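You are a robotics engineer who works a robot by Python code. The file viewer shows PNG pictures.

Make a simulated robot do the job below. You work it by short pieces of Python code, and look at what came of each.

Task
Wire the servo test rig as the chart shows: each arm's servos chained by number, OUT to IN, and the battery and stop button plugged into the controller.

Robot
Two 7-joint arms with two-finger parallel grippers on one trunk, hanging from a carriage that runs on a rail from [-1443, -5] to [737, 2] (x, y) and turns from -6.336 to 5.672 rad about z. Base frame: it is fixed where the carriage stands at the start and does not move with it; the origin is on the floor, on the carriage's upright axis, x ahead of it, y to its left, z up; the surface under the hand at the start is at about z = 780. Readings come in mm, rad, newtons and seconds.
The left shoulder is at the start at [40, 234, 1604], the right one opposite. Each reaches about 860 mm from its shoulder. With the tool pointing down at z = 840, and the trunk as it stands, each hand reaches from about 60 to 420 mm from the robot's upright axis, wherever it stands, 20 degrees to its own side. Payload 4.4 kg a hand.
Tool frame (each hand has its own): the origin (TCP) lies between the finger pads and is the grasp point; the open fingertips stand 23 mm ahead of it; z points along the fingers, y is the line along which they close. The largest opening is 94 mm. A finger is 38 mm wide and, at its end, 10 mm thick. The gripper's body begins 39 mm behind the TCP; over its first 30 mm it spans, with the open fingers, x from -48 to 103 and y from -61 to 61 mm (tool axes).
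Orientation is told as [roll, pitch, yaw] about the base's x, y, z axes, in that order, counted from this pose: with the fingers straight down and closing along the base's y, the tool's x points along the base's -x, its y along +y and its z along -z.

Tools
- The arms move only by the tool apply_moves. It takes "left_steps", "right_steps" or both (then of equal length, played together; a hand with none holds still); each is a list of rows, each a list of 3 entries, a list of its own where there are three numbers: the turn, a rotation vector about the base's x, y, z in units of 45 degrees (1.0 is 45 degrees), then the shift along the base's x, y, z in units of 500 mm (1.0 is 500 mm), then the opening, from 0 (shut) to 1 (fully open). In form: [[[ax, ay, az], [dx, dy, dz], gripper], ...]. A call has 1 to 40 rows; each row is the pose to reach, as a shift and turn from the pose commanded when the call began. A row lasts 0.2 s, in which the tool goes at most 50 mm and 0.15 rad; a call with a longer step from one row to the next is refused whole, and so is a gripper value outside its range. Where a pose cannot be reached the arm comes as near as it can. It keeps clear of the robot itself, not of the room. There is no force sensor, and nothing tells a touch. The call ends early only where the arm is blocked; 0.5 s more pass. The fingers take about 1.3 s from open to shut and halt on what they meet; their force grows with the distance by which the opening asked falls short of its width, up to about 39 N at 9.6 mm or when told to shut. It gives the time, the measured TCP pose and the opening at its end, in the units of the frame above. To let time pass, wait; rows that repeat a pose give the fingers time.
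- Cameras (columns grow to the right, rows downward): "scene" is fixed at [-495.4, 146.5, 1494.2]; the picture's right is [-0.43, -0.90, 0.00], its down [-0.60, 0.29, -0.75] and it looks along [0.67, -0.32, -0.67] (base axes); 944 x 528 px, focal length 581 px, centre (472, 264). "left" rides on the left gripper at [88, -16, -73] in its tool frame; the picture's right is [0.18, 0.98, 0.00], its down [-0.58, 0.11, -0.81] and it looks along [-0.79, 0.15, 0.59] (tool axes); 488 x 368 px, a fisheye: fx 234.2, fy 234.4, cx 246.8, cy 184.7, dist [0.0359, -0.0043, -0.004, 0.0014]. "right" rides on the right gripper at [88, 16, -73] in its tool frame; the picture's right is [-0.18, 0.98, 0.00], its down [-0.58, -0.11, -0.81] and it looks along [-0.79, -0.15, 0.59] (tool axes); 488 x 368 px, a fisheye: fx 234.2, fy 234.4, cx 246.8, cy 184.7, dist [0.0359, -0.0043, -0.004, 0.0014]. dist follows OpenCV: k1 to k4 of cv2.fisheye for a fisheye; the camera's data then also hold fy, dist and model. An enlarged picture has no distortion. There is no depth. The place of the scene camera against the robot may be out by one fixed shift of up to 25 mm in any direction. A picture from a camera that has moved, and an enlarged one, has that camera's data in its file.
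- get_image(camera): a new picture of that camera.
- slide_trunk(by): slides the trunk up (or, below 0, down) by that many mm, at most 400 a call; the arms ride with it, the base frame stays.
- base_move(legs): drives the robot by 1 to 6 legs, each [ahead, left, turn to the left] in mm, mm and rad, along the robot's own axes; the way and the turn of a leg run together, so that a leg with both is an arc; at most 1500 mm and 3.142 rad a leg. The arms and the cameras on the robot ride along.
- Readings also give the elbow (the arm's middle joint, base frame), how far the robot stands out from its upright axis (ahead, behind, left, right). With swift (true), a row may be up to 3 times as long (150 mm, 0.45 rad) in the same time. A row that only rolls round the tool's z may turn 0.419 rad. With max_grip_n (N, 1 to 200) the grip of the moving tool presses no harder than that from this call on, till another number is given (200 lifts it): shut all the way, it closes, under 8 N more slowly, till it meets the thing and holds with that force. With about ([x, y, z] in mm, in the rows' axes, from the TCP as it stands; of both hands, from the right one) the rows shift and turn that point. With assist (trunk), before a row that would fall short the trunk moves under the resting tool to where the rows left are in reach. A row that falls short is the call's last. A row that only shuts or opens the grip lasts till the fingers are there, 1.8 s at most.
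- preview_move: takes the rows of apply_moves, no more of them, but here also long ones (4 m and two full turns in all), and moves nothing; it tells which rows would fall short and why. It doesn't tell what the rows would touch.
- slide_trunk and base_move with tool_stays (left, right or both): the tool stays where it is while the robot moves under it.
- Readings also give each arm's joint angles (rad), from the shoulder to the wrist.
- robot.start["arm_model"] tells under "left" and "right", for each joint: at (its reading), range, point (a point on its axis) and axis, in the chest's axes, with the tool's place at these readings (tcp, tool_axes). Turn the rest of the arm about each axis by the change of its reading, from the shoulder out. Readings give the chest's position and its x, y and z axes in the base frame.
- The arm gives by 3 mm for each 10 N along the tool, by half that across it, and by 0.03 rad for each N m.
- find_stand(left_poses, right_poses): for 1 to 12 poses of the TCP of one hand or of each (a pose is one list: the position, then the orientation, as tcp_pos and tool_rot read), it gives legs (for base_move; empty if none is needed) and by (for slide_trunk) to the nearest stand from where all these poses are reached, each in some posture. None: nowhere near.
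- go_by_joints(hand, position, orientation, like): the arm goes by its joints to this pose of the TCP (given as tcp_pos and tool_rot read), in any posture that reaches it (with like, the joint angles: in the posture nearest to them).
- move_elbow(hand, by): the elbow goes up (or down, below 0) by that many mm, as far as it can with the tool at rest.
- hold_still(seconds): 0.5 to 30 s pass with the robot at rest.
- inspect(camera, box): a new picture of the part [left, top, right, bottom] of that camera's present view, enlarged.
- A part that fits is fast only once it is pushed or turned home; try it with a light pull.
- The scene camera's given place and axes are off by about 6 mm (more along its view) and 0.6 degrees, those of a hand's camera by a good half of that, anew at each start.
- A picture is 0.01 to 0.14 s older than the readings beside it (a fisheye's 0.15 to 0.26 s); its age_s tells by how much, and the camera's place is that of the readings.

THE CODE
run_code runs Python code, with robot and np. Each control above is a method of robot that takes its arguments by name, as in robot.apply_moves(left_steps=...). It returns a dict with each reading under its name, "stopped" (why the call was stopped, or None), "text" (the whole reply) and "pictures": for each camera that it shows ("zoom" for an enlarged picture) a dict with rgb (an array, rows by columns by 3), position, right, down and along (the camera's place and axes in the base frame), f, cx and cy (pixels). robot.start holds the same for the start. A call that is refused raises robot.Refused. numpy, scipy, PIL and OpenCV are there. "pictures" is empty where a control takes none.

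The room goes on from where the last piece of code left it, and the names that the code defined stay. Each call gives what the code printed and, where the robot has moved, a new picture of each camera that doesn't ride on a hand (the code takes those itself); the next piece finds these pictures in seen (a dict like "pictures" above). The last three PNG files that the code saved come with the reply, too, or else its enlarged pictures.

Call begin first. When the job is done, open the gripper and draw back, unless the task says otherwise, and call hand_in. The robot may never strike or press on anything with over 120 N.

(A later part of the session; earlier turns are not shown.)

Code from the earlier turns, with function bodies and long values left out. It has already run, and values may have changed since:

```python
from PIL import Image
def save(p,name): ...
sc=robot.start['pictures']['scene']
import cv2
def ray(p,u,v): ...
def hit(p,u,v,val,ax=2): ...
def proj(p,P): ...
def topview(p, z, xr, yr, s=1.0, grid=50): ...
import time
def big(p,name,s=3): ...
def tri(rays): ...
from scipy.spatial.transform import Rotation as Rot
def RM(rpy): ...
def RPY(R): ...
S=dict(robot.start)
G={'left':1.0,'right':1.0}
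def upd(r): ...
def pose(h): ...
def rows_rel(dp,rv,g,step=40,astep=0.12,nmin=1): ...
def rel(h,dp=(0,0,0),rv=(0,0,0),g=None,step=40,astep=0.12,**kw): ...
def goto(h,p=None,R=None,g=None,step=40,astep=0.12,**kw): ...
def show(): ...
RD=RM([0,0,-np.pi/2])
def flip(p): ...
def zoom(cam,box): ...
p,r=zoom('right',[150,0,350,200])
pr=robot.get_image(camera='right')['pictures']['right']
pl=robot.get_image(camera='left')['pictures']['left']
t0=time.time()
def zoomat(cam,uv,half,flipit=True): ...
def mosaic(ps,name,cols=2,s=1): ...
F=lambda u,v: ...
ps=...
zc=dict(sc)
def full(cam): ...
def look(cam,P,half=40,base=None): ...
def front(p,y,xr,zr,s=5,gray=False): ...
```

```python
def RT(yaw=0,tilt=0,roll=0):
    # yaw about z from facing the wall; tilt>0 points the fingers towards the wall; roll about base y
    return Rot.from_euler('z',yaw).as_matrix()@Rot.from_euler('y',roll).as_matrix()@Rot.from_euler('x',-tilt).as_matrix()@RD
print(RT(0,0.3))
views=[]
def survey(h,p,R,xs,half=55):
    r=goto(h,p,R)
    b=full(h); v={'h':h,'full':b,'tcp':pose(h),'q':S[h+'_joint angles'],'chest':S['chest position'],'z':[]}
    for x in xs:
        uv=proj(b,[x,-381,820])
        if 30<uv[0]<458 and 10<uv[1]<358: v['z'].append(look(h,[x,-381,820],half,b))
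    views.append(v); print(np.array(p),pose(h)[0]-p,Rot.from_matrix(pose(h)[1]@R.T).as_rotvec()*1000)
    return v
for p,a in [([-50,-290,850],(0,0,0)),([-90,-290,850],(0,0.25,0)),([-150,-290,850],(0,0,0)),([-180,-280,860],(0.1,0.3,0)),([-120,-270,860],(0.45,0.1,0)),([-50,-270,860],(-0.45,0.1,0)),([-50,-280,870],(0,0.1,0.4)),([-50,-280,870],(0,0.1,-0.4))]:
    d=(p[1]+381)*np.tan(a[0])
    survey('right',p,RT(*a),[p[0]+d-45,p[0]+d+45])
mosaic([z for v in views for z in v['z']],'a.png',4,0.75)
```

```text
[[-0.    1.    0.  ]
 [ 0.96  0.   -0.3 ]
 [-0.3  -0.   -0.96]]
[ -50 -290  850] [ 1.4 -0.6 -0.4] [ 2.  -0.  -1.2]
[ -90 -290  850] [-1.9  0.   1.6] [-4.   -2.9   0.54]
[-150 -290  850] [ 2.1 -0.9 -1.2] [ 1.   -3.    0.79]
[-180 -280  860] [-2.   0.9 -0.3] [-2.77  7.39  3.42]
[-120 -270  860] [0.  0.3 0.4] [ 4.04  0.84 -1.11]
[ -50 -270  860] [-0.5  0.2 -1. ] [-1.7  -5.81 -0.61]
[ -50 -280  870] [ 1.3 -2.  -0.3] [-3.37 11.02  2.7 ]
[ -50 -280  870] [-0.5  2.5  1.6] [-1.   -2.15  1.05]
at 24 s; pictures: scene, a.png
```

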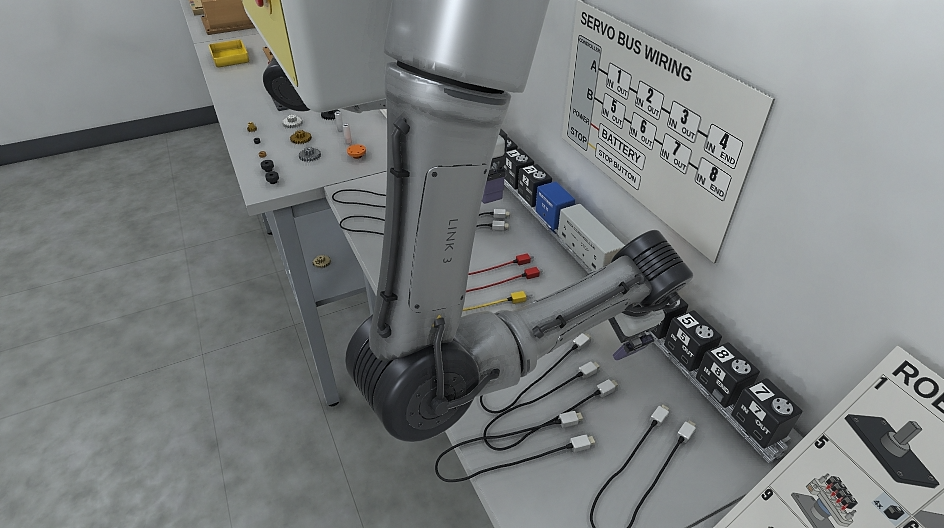

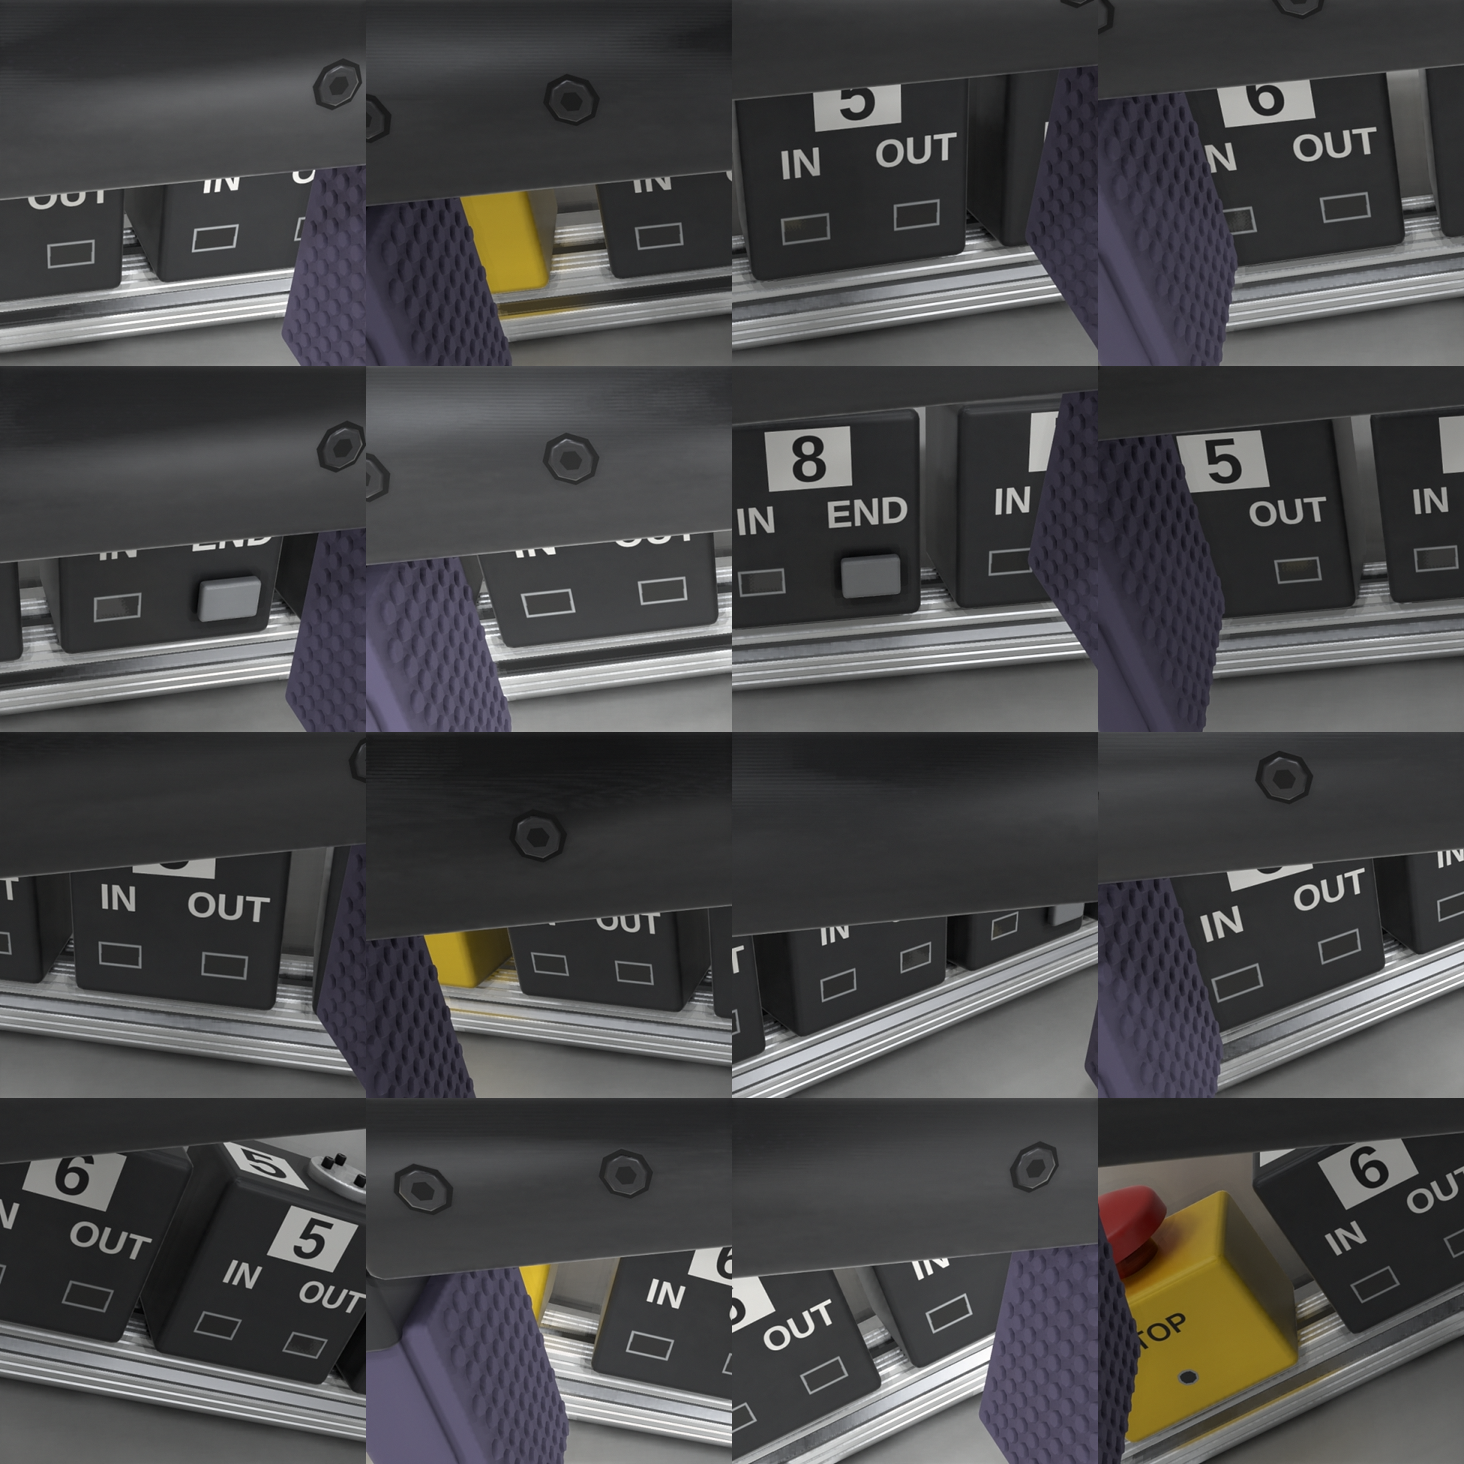

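```python
ims=[]
for v in views:
    a=[front(z,-381,(-260,60),(785,850),4) for z in v['z']]
    ims.append(np.maximum(*a) if len(a)==2 else a[0])
for im in ims:
    for x in range(-250,60,10):
        c=int((60-x)*4); cv2.line(im,(c,0),(c,10 if x%50==0 else 4),(0,255,0),1)
        if x%50==0: cv2.putText(im,str(x),(c-12,22),0,0.4,(0,255,0),1)
mosaic(ims[:5],'a.png',1)
for v in views:
    p,R=v['tcp']; b=v['full']; Rc=np.array([b['right'],b['down'],b['along']]).T
    print(R.T@(b['position']-p), Rot.from_matrix(R.T@Rc).as_rotvec()*1000, [np.array(z['position'])-b['position'] for z in v['z']])
```

```text
[ 89.77  15.69 -73.32] [-677.71 -814.03 1609.77] [array([0., 0., 0.]), array([0., 0., 0.])]
[ 88.57  16.   -73.88] [-677.2  -816.92 1611.43] [array([0., 0., 0.]), array([0., 0., 0.])]
[ 89.36  14.49 -73.87] [-679.84 -818.62 1611.4 ] [array([0., 0., 0.]), array([0., 0., 0.])]
[ 88.17  15.84 -75.36] [-678.7  -812.45 1613.26] [array([0., 0., 0.]), array([0., 0., 0.])]
[ 88.32  16.2  -74.09] [-677.44 -814.96 1610.62] [array([0., 0., 0.]), array([0., 0., 0.])]
[ 88.68  14.47 -74.14] [-677.01 -819.21 1608.94] [array([0., 0., 0.]), array([0., 0., 0.])]
[ 89.94  13.63 -74.34] [-676.82 -813.31 1613.36] [array([0., 0., 0.]), array([0., 0., 0.])]
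[ 86.12  14.4  -72.71] [-675.22 -816.84 1611.42] [array([0., 0., 0.]), array([0., 0., 0.])]
at 24 s; pictures: a.png
```

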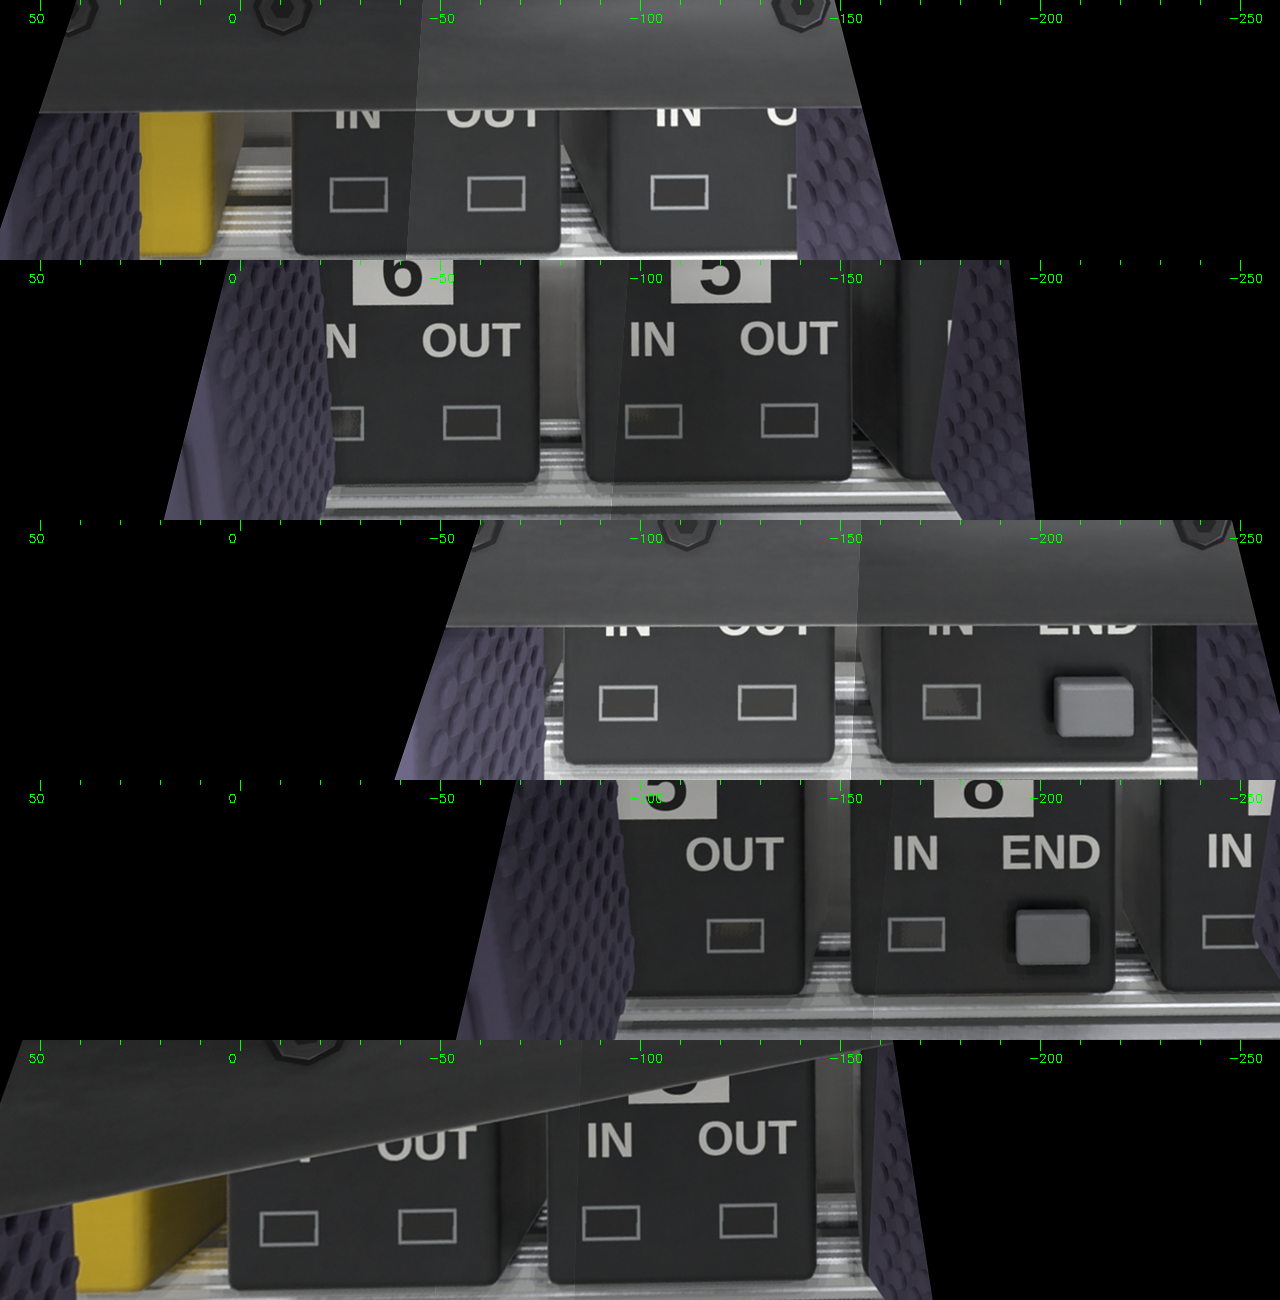

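```python
from scipy.optimize import least_squares
from scipy import ndimage as ndi
def gray(im): return cv2.cvtColor(np.ascontiguousarray(im).astype(np.uint8),cv2.COLOR_RGB2GRAY).astype(np.float32)
SW,SH=11.8,7.0
def rect_t(s,w=SW,h=SH,lw=0.8,m=1.5):
    xs=(np.arange(int((w+2*m)*s)//2*2+1)-int((w+2*m)*s)//2)/s; zs=(np.arange(int((h+2*m)*s)//2*2+1)-int((h+2*m)*s)//2)/s
    X,Z=np.meshgrid(xs,zs); d=np.maximum(abs(X)-w/2,abs(Z)-h/2)
    return np.exp(-(d/(lw*.6))**2).astype(np.float32)
def find_socks(p,y,xr,zr,s=8,th=0.6):
    g=gray(front(p,y,xr,zr,s)); T=rect_t(s); m=cv2.matchTemplate(g,T,cv2.TM_CCOEFF_NORMED)
    out=[]
    while True:
        _,mx,_,(c,r)=cv2.minMaxLoc(m)
        if mx<th: break
        m[max(0,r-5*s):r+5*s,max(0,c-10*s):c+10*s]=0
        out.append((xr[1]-(c+T.shape[1]/2)/s, zr[1]-(r+T.shape[0]/2)/s,mx))
    return out
def samp(p,P,g=None):
    uv=proj(p,P)-.5
    if g is None: g=gray(p['rgb'])
    return ndi.map_coordinates(g,[uv[...,1],uv[...,0]],order=1,mode='nearest')
def refine_sock(p,y,x,z):
    g=gray(p['rgb']); t=np.arange(-1.3,1.31,0.05); res=[]
    for k,(ax,sg) in enumerate([(0,1),(0,-1),(1,1),(1,-1)]):
        if ax==0:
            T,U=np.meshgrid(t,np.linspace(-2,2,15)); P=np.stack([x+sg*SW/2+T,np.full_like(T,y),z+U],-1)
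        else:
            T,U=np.meshgrid(t,np.linspace(-4,4,25)); P=np.stack([x+U,np.full_like(T,y),z+sg*SH/2+T],-1)
        pr=samp(p,P,g).mean(0); w=np.clip(pr-(pr.max()+max(pr[:5].mean(),pr[-5:].mean()))/2,0,None)
        res.append((w*t).sum()/max(w.sum(),1e-6)+(x+sg*SW/2 if ax==0 else z+sg*SH/2))
    return (res[0]+res[1])/2,(res[2]+res[3])/2,res[0]-res[1],res[2]-res[3]
for i,v in enumerate(views):
    for z in v['z']:
        f=find_socks(z,-360,(-260,60),(795,835))
        print(i,[np.round(list(refine_sock(z,-360,a,b))+[c],2).tolist() for a,b,c in f])
```

```text
0 [[-100.9, 816.04, 12.04, 6.9, 0.96], [-60.46, 815.73, 12.1, 6.9, 0.95]]
0 [[-30.07, 815.5, 12.13, 6.91, 0.94]]
1 [[-130.82, 819.64, 12.05, 6.88, 0.95], [-100.5, 819.42, 12.08, 6.88, 0.94]]
1 [[-59.92, 819.16, 12.12, 6.9, 0.95], [-29.5, 818.96, 12.02, 6.89, 0.64]]
2 [[-172.78, 818.35, 12.14, 6.98, 0.91]]
2 [[-132.02, 818.2, 12.19, 7.01, 0.94], [-101.37, 818.07, 12.21, 7.01, 0.94]]
3 [[-169.94, 820.76, 12.09, 6.84, 0.9], [-240.55, 821.4, 11.92, 6.83, 0.88]]
3 [[-129.18, 820.47, 12.19, 6.87, 0.92], [-169.89, 820.82, 12.1, 6.85, 0.9]]
4 [[-129.1, 817.24, 12.21, 6.97, 0.93], [-98.36, 816.71, 12.26, 6.99, 0.92]]
4 [[-57.16, 815.98, 12.32, 7.01, 0.91], [-26.11, 815.44, 12.38, 7.03, 0.9]]
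5 [[-103.58, 818.58, 12.18, 6.97, 0.95], [-175.02, 818.92, 12.14, 6.97, 0.94], [-134.19, 818.73, 12.15, 6.95, 0.94]]
5 [[-32.09, 818.21, 12.21, 6.97, 0.94], [-62.75, 818.36, 12.2, 6.98, 0.94]]
6 [[-103.33, 818.31, 12.12, 6.96, 0.96], [-133.76, 818.58, 12.08, 6.94, 0.95], [-62.65, 817.94, 12.16, 6.97, 0.95]]
6 [[-32.02, 817.68, 12.19, 6.98, 0.94]]
7 [[-101.45, 818.48, 12.06, 6.89, 0.96], [-60.98, 817.95, 12.1, 6.91, 0.95]]
7 [[-30.56, 817.57, 12.14, 6.92, 0.95]]
at 24 s; pictures: none, as the robot has not moved
```

```python
SW,SH=12.1,6.95
def cam_of(p): return np.array(p['position'],float),np.array([p['right'],p['down'],p['along']],float).T
def with_cam(p,c,Rc):
    q=dict(p); q['position']=np.array(c); q['right'],q['down'],q['along']=Rc[:,0],Rc[:,1],Rc[:,2]; return q
def normxy(p,P):
    c,Rc=cam_of(p); v=(np.asarray(P)-c)@Rc; return v[...,:2]/v[...,2:]
nom={'6i':-30,'6o':-60,'5i':-100,'5o':-130,'8i':-171,'7i':-241,'7o':-271}
def getobs(v,y=-360,xr=(-300,60),nom=nom):
    obs=[]
    for z in v['z']:
        for a,b,c in find_socks(z,y,xr,(795,835),th=0.85):
            x,zz,w,h=refine_sock(z,y,a,b); k=min(nom,key=lambda k:abs(nom[k]-x))
            obs.append((k,normxy(z,np.array([[x,y,zz],[x+w/2,y,zz],[x-w/2,y,zz],[x,y,zz+h/2],[x,y,zz-h/2]]))))
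    return obs
for v in views: v['obs']=getobs(v)
def ortho(M): 
    u,s,vt=np.linalg.svd(M); return u@vt
Xn={}
rs=[(v['tcp'][1].T@(v['full']['position']-v['tcp'][0]),v['tcp'][1].T@cam_of(v['full'])[1]) for v in views]
Xn['right']=(np.mean([r[0] for r in rs],0),ortho(np.mean([r[1] for r in rs],0))); print(Xn)
def E(rv): return Rot.from_rotvec(rv).as_matrix()
def BA(views,h,use=(1,1),keys=None,verbose=True):
    keys=keys or sorted({k for v in views for k,_ in v['obs']})
    def unpack(x): return x[:3],x[3:6],x[6:11],x[11:11+len(keys)],x[11+len(keys):].reshape(-1,6)
    def f(x):
        dt,dr,(y0,z0,yaw,w,hh),xs,D=unpack(x); res=[dt/3,dr/0.006]
        for v,d in zip(views,D):
            p0,Rt0=v['tcp']; p=p0+d[:3]; Rt=E(d[3:])@Rt0
            c=p+Rt@(Xn[h][0]+dt); Rc=Rt@E(dr)@Xn[h][1]
            res+= [d[:3]/0.8*use[0],d[3:]/0.002*use[0]]
            cg,Rg=cam_of(v['full']); res+=[(cg-(p+Rt@Xn[h][0]))/0.8*use[1],Rot.from_matrix(ortho(Rg)@(Rt@Xn[h][1]).T).as_rotvec()/0.002*use[1]]
            for k,o in v['obs']:
                xx=xs[keys.index(k)]+np.array([0,w/2,-w/2,0,0]); P=np.stack([xx,y0+yaw*xx,z0+np.array([0,0,0,hh/2,-hh/2])],-1)
                q=(P-c)@Rc; res.append(((q[:,:2]/q[:,2:]-o)/0.0004).ravel())
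        return np.concatenate(res)
    x0=np.r_[np.zeros(6),-360,817,0,12,7,[nom[k] for k in keys],np.zeros(6*len(views))]
    s=least_squares(f,x0,x_scale='jac'); sd=np.sqrt(np.diag(np.linalg.pinv(s.jac.T@s.jac)))
    dt,dr,rig,xs,D=unpack(s.x)
    if verbose:
        print('cost',s.cost,len(s.fun)); print('dt',dt,sd[:3],'dr',dr*1000,sd[3:6]*1000); print('rig',rig,rig[2]*1000,sd[6:11],dict(zip(keys,xs.round(2))))
        for v,d in zip(views,D):
            p0,Rt0=v['tcp']; p=p0+d[:3]; Rt=E(d[3:])@Rt0; cg,Rg=cam_of(v['full'])
            print('tcp err',-d[:3],-d[3:]*1000,'cam err',cg-(p+Rt@Xn[h][0]),1000*Rot.from_matrix(ortho(Rg)@(Rt@Xn[h][1]).T).as_rotvec())
    return dt,dr,rig,dict(zip(keys,xs)),D
out=BA(views,'right')
```

```text
{'right': (array([ 88.62,  15.09, -73.96]), array([[-0.18, -0.58, -0.79],
       [ 0.98, -0.11, -0.15],
       [-0.  , -0.81,  0.59]]))}
cost 96135.80718452355 392
dt [-189.86   77.7   -66.29] [0.04 0.07 0.04] dr [-126.24  -41.     -8.05] [1.65 2.66 4.28]
rig [-364.51 1007.49   -0.2    -0.     -0.  ] -196.8478075037375 [0.06 0.05 0.   0.   0.  ] {'5i': np.float64(-0.14), '5o': np.float64(-0.14), '6i': np.float64(-0.15), '6o': np.float64(-0.14), '7i': np.float64(-0.12), '8i': np.float64(-0.13)}
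tcp err [ 41.21 -24.78 -13.82] [26.59 14.97  8.65] cam err [ 42.14 -25.44 -12.31] [27.34 14.64 10.72]
tcp err [3.24 8.68 2.78] [-11.95 -21.55  12.47] cam err [1.78 9.41 1.82] [-12.4  -21.07  11.68]
tcp err [-54.9  -21.89 -14.5 ] [35.67  2.75 -8.3 ] cam err [-54.55 -23.85 -11.43] [32.5   2.81 -9.29]
tcp err [-75.74  37.02  10.1 ] [-32.33 -38.07 -17.38] cam err [-74.86  38.5    8.26] [-30.7  -41.04 -16.57]
tcp err [ 1.35 38.67 -3.25] [-27.65 -34.92 111.61] cam err [-10.22  38.34  -6.41] [-27.19 -34.76 112.52]
tcp err [ -0.41 -15.41   6.15] [  19.1    49.43 -110.47] cam err [ 11.47 -21.69   5.5 ] [  18.62   52.96 -110.39]
tcp err [ 91.23  -5.54 -31.76] [19.72 27.42 28.31] cam err [ 88.72  -4.09 -30.17] [21.32 25.49 26.99]
tcp err [-20.56  -3.6   35.69] [-22.5  -19.22   4.85] cam err [-22.54  -4.76  32.16] [-21.25 -17.6    4.23]
at 24 s; pictures: none, as the robot has not moved
```

```python
for v in views: v['obs']=[(k,-o) for k,o in getobs(v)]
out=BA(views,'right')
```

```text
cost 60.535252154749685 392
dt [ 3.18  0.45 -0.03] [1.1  0.91 1.  ] dr [-1.72 -8.13  3.87] [1.28 2.07 3.17]
rig [-355.23  820.26    0.01   12.02    6.83] 7.336747308415266 [0.89 0.93 0.   0.06 0.04] {'5i': np.float64(-100.79), '5o': np.float64(-131.04), '6i': np.float64(-30.37), '6o': np.float64(-60.51), '7i': np.float64(-242.17), '8i': np.float64(-171.51)}
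tcp err [-0.6  -1.68 -1.46] [ 0.51 -1.32 -1.52] cam err [ 0.04 -0.59 -2.04] [ 1.28 -1.67  0.54]
tcp err [-0.27 -0.34  0.24] [-0.08 -1.08  0.51] cam err [ 0.53 -0.39  0.18] [-0.52 -0.61 -0.29]
tcp err [-0.18 -0.28 -0.01] [ 1.75 -2.76 -1.56] cam err [-0.84  0.31  0.09] [-1.42 -2.67 -2.54]
tcp err [ 0.25 -0.53  0.13] [-1.84  2.19  0.7 ] cam err [ 1.03 -0.37  1.38] [-0.26 -0.79  1.59]
tcp err [-0.71  0.65 -0.69] [0.56 2.81 2.19] cam err [ 0.39  0.78 -0.4 ] [0.99 3.01 3.1 ]
tcp err [1.06 0.7  0.89] [-0.37 -1.97 -2.8 ] cam err [0.63 0.92 1.13] [-0.67  1.57 -2.68]
tcp err [ 0.43 -0.94 -0.27] [-0.95  3.13  2.31] cam err [-0.87  0.55  0.31] [0.65 1.24 0.96]
tcp err [-0.32  1.89  0.87] [-0.59 -0.03  0.01] cam err [-0.57 -0.69 -0.38] [ 0.66  1.59 -0.62]
at 24 s; pictures: none, as the robot has not moved
```

```python
HE={'right':(Xn['right'][0]+out[0],E(out[1])@Xn['right'][1])}
C={h:list(pose(h)) for h in('left','right')}
d=out[4][-1]; C['right']=[pose('right')[0]+d[:3],E(d[3:])@pose('right')[1]]
LOG={'left':[],'right':[]}
def rel(h,dp=(0,0,0),rv=(0,0,0),g=None,step=40,astep=0.12,extra=0,**kw):
    if g is not None: G[h]=g
    rows=rows_rel(dp,rv,G[h],step,astep); rows+= [rows[-1]]*extra
    r=upd(robot.apply_moves(**{h+'_steps':rows},**kw))
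    C[h]=[C[h][0]+np.array(dp,float),E(np.array(rv,float))@C[h][1]]
    p,R=pose(h); e=np.r_[p-C[h][0],1000*Rot.from_matrix(R@C[h][1].T).as_rotvec()]; LOG[h].append(e)
    if r.get('stopped') or np.linalg.norm(e[:3])>5 or np.linalg.norm(e[3:])>25: print('!! off',h,e,r['text'][:300])
    return r
def goto(h,p=None,R=None,g=None,step=40,astep=0.12,**kw):
    p0,Rc=C[h]
    dp=np.zeros(3) if p is None else np.array(p,float)-p0
    rv=np.zeros(3) if R is None else Rot.from_matrix(R@Rc.T).as_rotvec()
    return rel(h,dp,rv,g,step,astep,**kw)
def grip(h,w,**kw):
    r=rel(h,g=float(np.clip(w/94.,0,1)),**kw); return S[h+'_grip_width']
goto('right',[0,-220,880],RD)
fing=[]
for w in [94,60,30,16,0]:
    gw=grip('right',w); f=full('right'); z=flip(zoom('right',[140,70,380,250])[0]); fing.append((gw,f,z)); print(w,gw,z['f'],z['rgb'].shape)
mosaic([f[2] for f in fing],'a.png',3)
print(np.array(LOG['right']))
```

```text
94 93.8 401.1 (488, 488, 3)
60 59.8 401.1 (488, 488, 3)
30 30.1 401.1 (488, 488, 3)
16 15.9 401.1 (488, 488, 3)
0 0.0 401.1 (488, 488, 3)
[[-0.2   0.4   0.8  -1.01 -4.   -6.2 ]
 [-0.    0.2   0.5  -0.01 -5.   -5.2 ]
 [-0.2   0.    0.5  -1.01 -5.   -5.2 ]
 [-0.2   0.1   0.5  -1.01 -6.   -3.2 ]
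 [-0.2   0.1   0.5  -0.   -4.   -2.2 ]
 [-0.2   0.1   0.5  -0.   -4.   -2.2 ]]
at 29 s; pictures: scene, a.png
```

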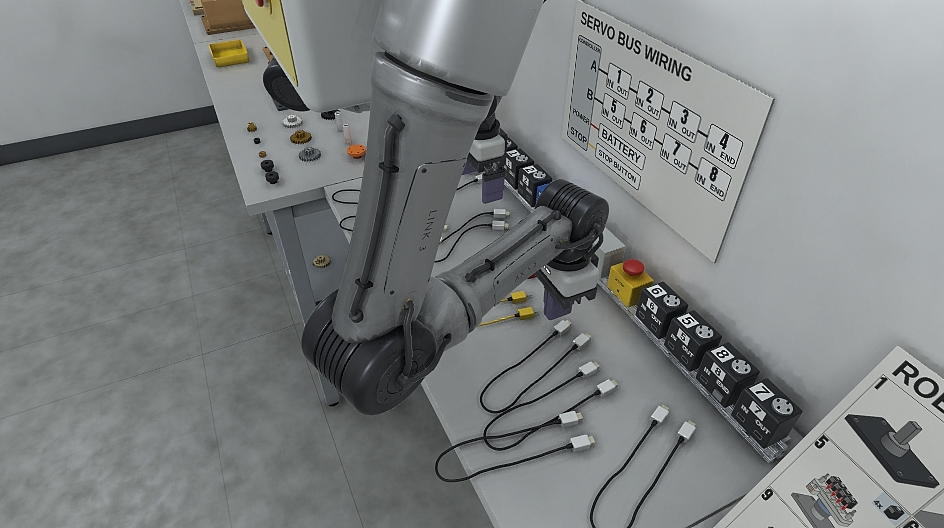

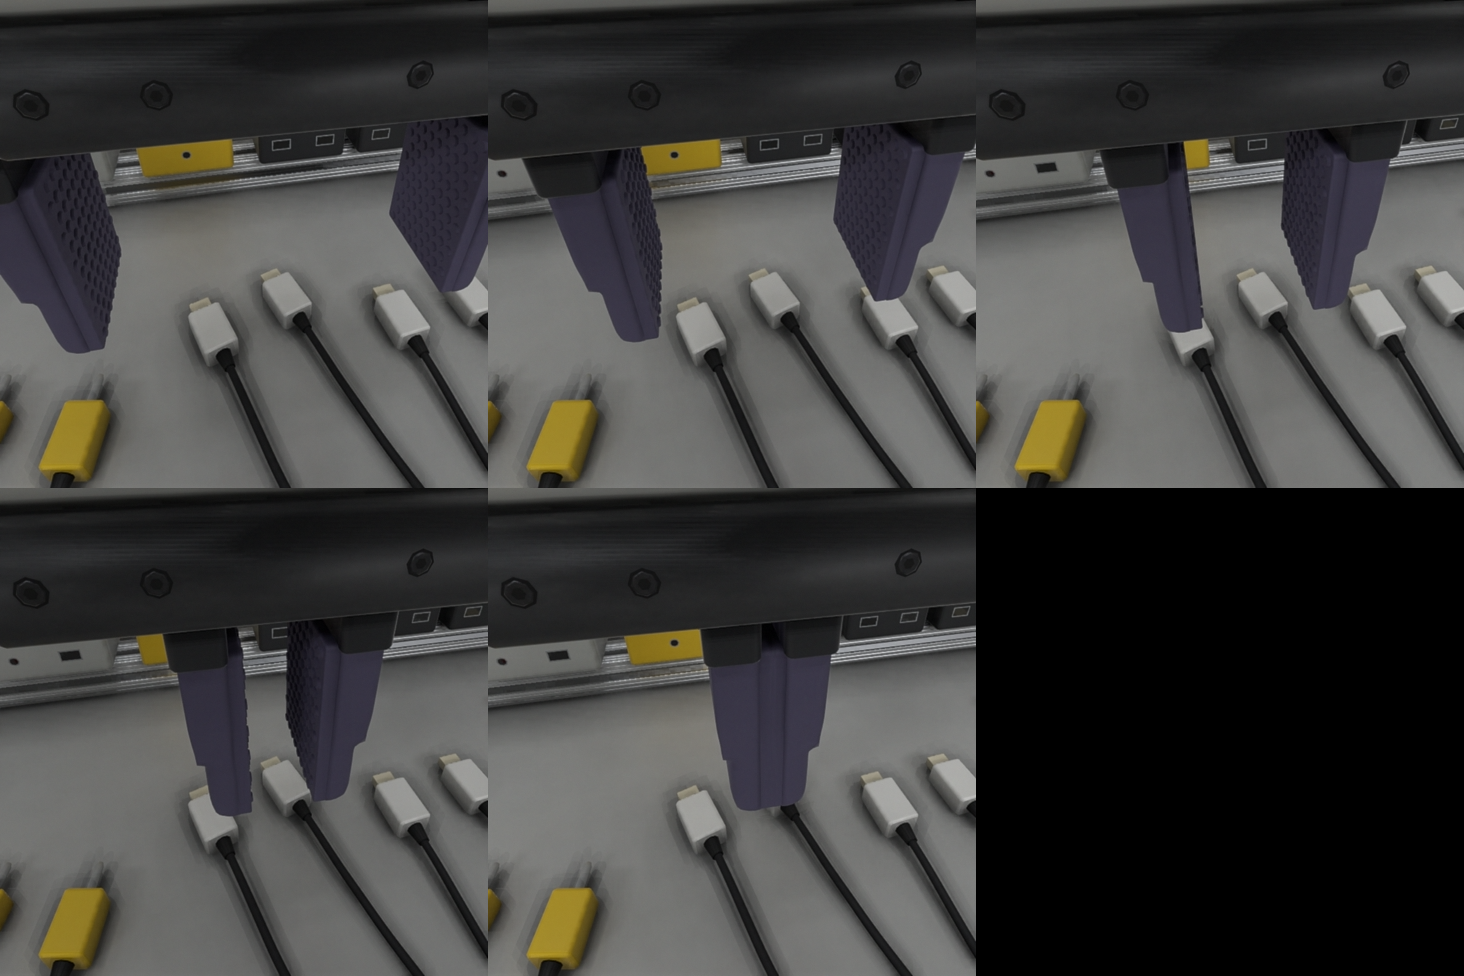

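```python
def in_tool(p,h,flipped=True):
    c,Rc=HE[h]; 
    if flipped: Rc=Rc@np.diag([-1,-1,1])
    return with_cam(p,c,Rc)
def in_world(p,h,T,flipped=True):
    c,Rc=HE[h]
    if flipped: Rc=Rc@np.diag([-1,-1,1])
    return with_cam(p,T[0]+T[1]@c,T[1]@Rc)
def draw(p,lines,s=2,col=(0,255,0),im=None):
    if im is None: im=cv2.resize(np.ascontiguousarray(p['rgb']).astype(np.uint8),None,fx=s,fy=s,interpolation=cv2.INTER_CUBIC)
    for L in lines:
        uv=(proj(p,np.array(L,float))*s-.5)
        cv2.polylines(im,[np.round(uv*16).astype(np.int32)],False,col,1,cv2.LINE_AA,4)
    return im
def fingerlines(w):
    L=[]
    for sg in(1,-1):
        y=sg*w/2; L+=[[[19,y,-20],[19,y,23],[-19,y,23],[-19,y,-20]],[[19,y,23],[19,y+sg*10,23],[19,y+sg*10,0]]]
    return L
fz=[]
for w in [60,24]:
    gw=grip('right',w); z=flip(zoom('right',[170,80,340,220])[0]); fz.append((gw,z))
mosaic([draw(in_tool(z,'right'),fingerlines(gw),1.6) for gw,z in fz],'a.png')
def trif(pts):
    rays=[]
    for (i,u,v,sg) in pts:
        o,d=ray(in_tool(fing[i][2],'right'),u,v); rays.append((o-np.array([0,sg*fing[i][0]/2,0]),d))
    return tri(rays)
print(trif([(0,390,213,-1),(1,346,218,-1),(2,306,224,-1)]))
print(trif([(0,444,292,-1),(1,385,300,-1),(2,337,308,-1),(0,105,349,1),(1,172,338,1),(2,226,329,1),(3,251,324,1)]))
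```

```text
(array([-12.9 ,   0.08,  19.72]), [0.07399050999413714, 0.1903492828148878, 0.11720194106653106])
(array([25.54,  1.27, 18.4 ]), [0.588852241209246, 0.580085271995497, 0.521512616363134, 0.6630013463560602, 0.42219145281992637, 0.5639000614262515, 0.8625208288126147])
at 32 s; pictures: scene, a.png
```

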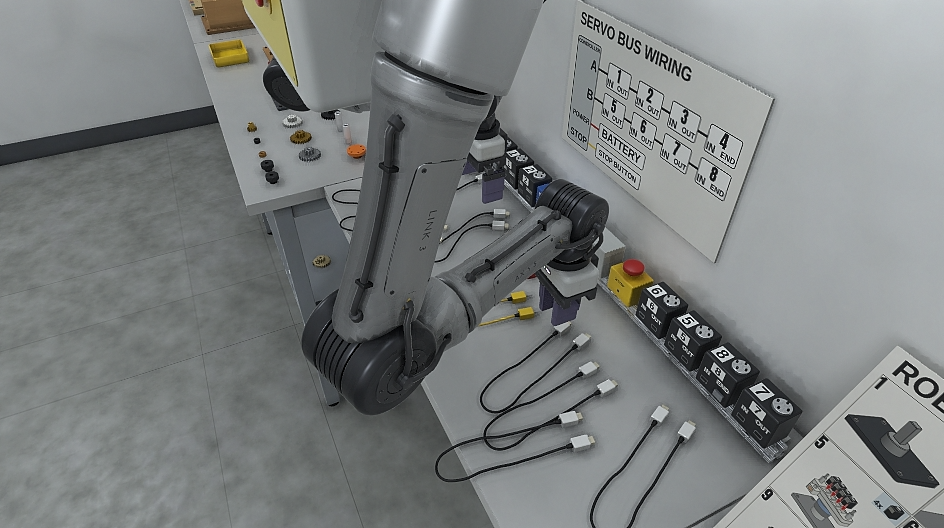

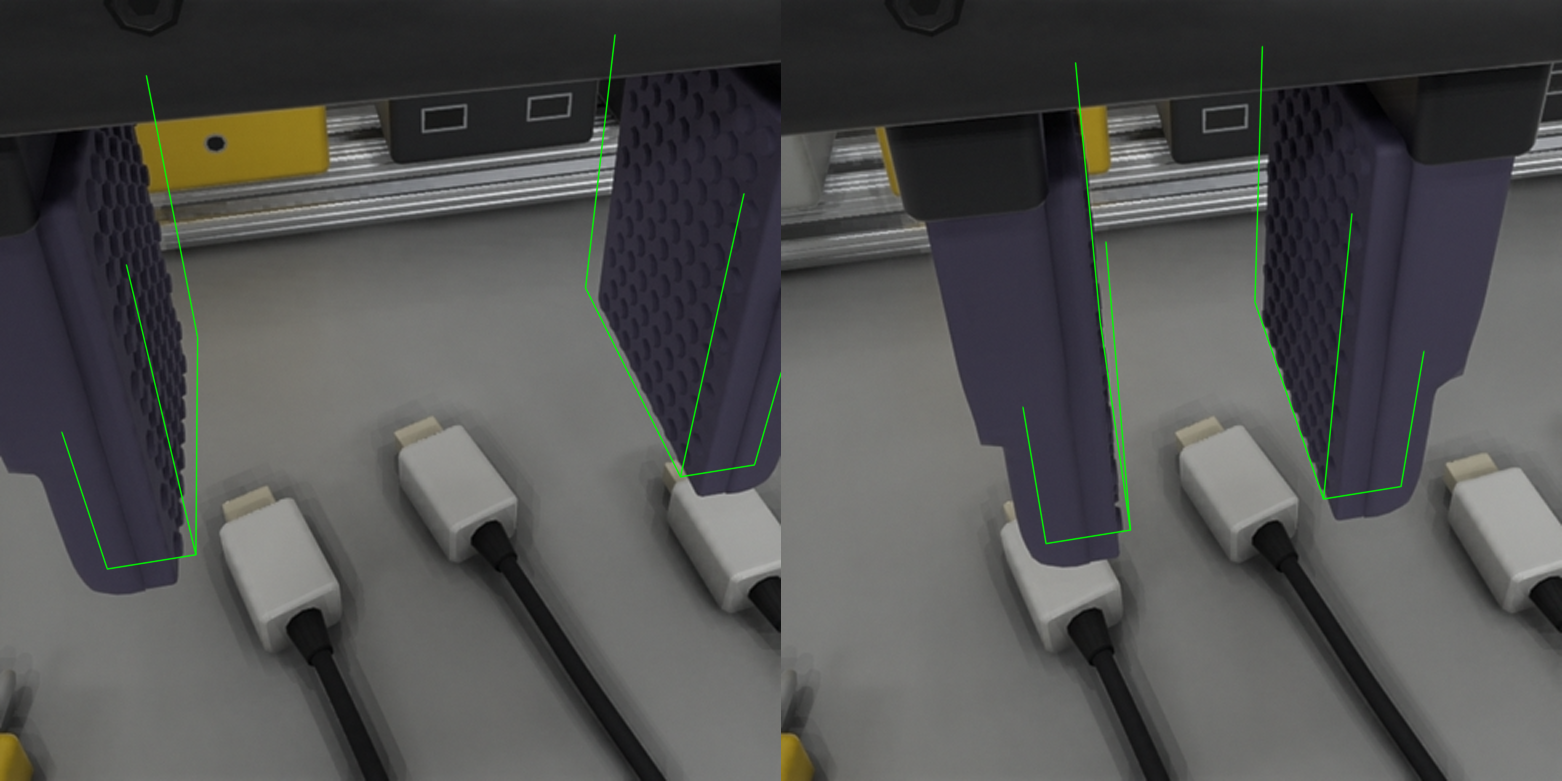

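```python
def survey(h,p,R,xs,half=50):
    r=goto(h,p,R,g=1.0,extra=2)
    b=full(h); v={'h':h,'full':b,'tcp':pose(h),'cmd':[C[h][0].copy(),C[h][1].copy()],'z':[]}
    for x in xs:
        uv=proj(b,[x,-355,820])
        if 30<uv[0]<458 and 10<uv[1]<358: v['z'].append(look(h,[x,-355,820],half,b))
    views.append(v); return v
def sweep(h,lst):
    n=len(views)
    for p,a in lst:
        d=(p[1]+355)*np.tan(a[0])
        survey(h,p,RT(*a),[p[0]+d-30,p[0]+d+30])
    return views[n:]
vl=sweep('left',[([330,-265,860],(0,0.1,0)),([400,-265,860],(0,0.5,0)),([460,-270,870],(0,-0.15,0)),([440,-265,865],(0.5,0.2,0)),([440,-265,865],(-0.55,0.2,0)),([400,-265,885],(0,0.2,0.5)),([380,-265,885],(0,0.2,-0.5)),([330,-260,865],(0.6,0.15,0)),([280,-265,860],(0,0.2,0)),([220,-265,860],(0,0.2,0)),([160,-265,860],(0,0.2,0))])
goto('left',[330,-230,920],RD)
ims=[np.max([front(z,-355,(80,580),(795,855),3) for z in v['z']],0) for v in vl]
for im in ims:
    for x in range(80,580,10):
        c=int((580-x)*3); cv2.line(im,(c,0),(c,10 if x%50==0 else 4),(0,255,0),1)
        if x%50==0: cv2.putText(im,str(x),(c-12,22),0,0.4,(0,255,0),1)
mosaic([ims[i] for i in (0,1,3,8,9,10)],'a.png',1)
print(np.array(LOG['left']))
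```

```text
[[ 0.    0.1  -2.    2.01 -5.97  2.39]
 [-1.5  -1.8  -1.9  -1.02 -4.38 -4.8 ]
 [-0.4  -0.2  -0.8   3.   -0.99 -4.35]
 [-1.3  -1.6  -1.4   2.34 -4.3  -1.21]
 [-1.2  -1.7  -1.7  -3.41 -3.66  1.79]
 [ 0.4   0.3  -0.6  -1.22 -5.58  2.88]
 [ 0.   -2.    0.1  -2.47 -7.16 -2.01]
 [ 0.1  -0.5  -1.    2.48  1.69 -3.2 ]
 [ 0.2  -1.5  -0.2   1.   -3.92 -1.41]
 [ 0.1  -0.8  -3.4   1.   -4.9   0.79]
 [ 1.   -0.4  -2.8   1.   -4.9   0.79]
 [ 0.3  -0.1  -0.1  -1.    0.   -2.2 ]]
at 51 s; pictures: scene, a.png
```

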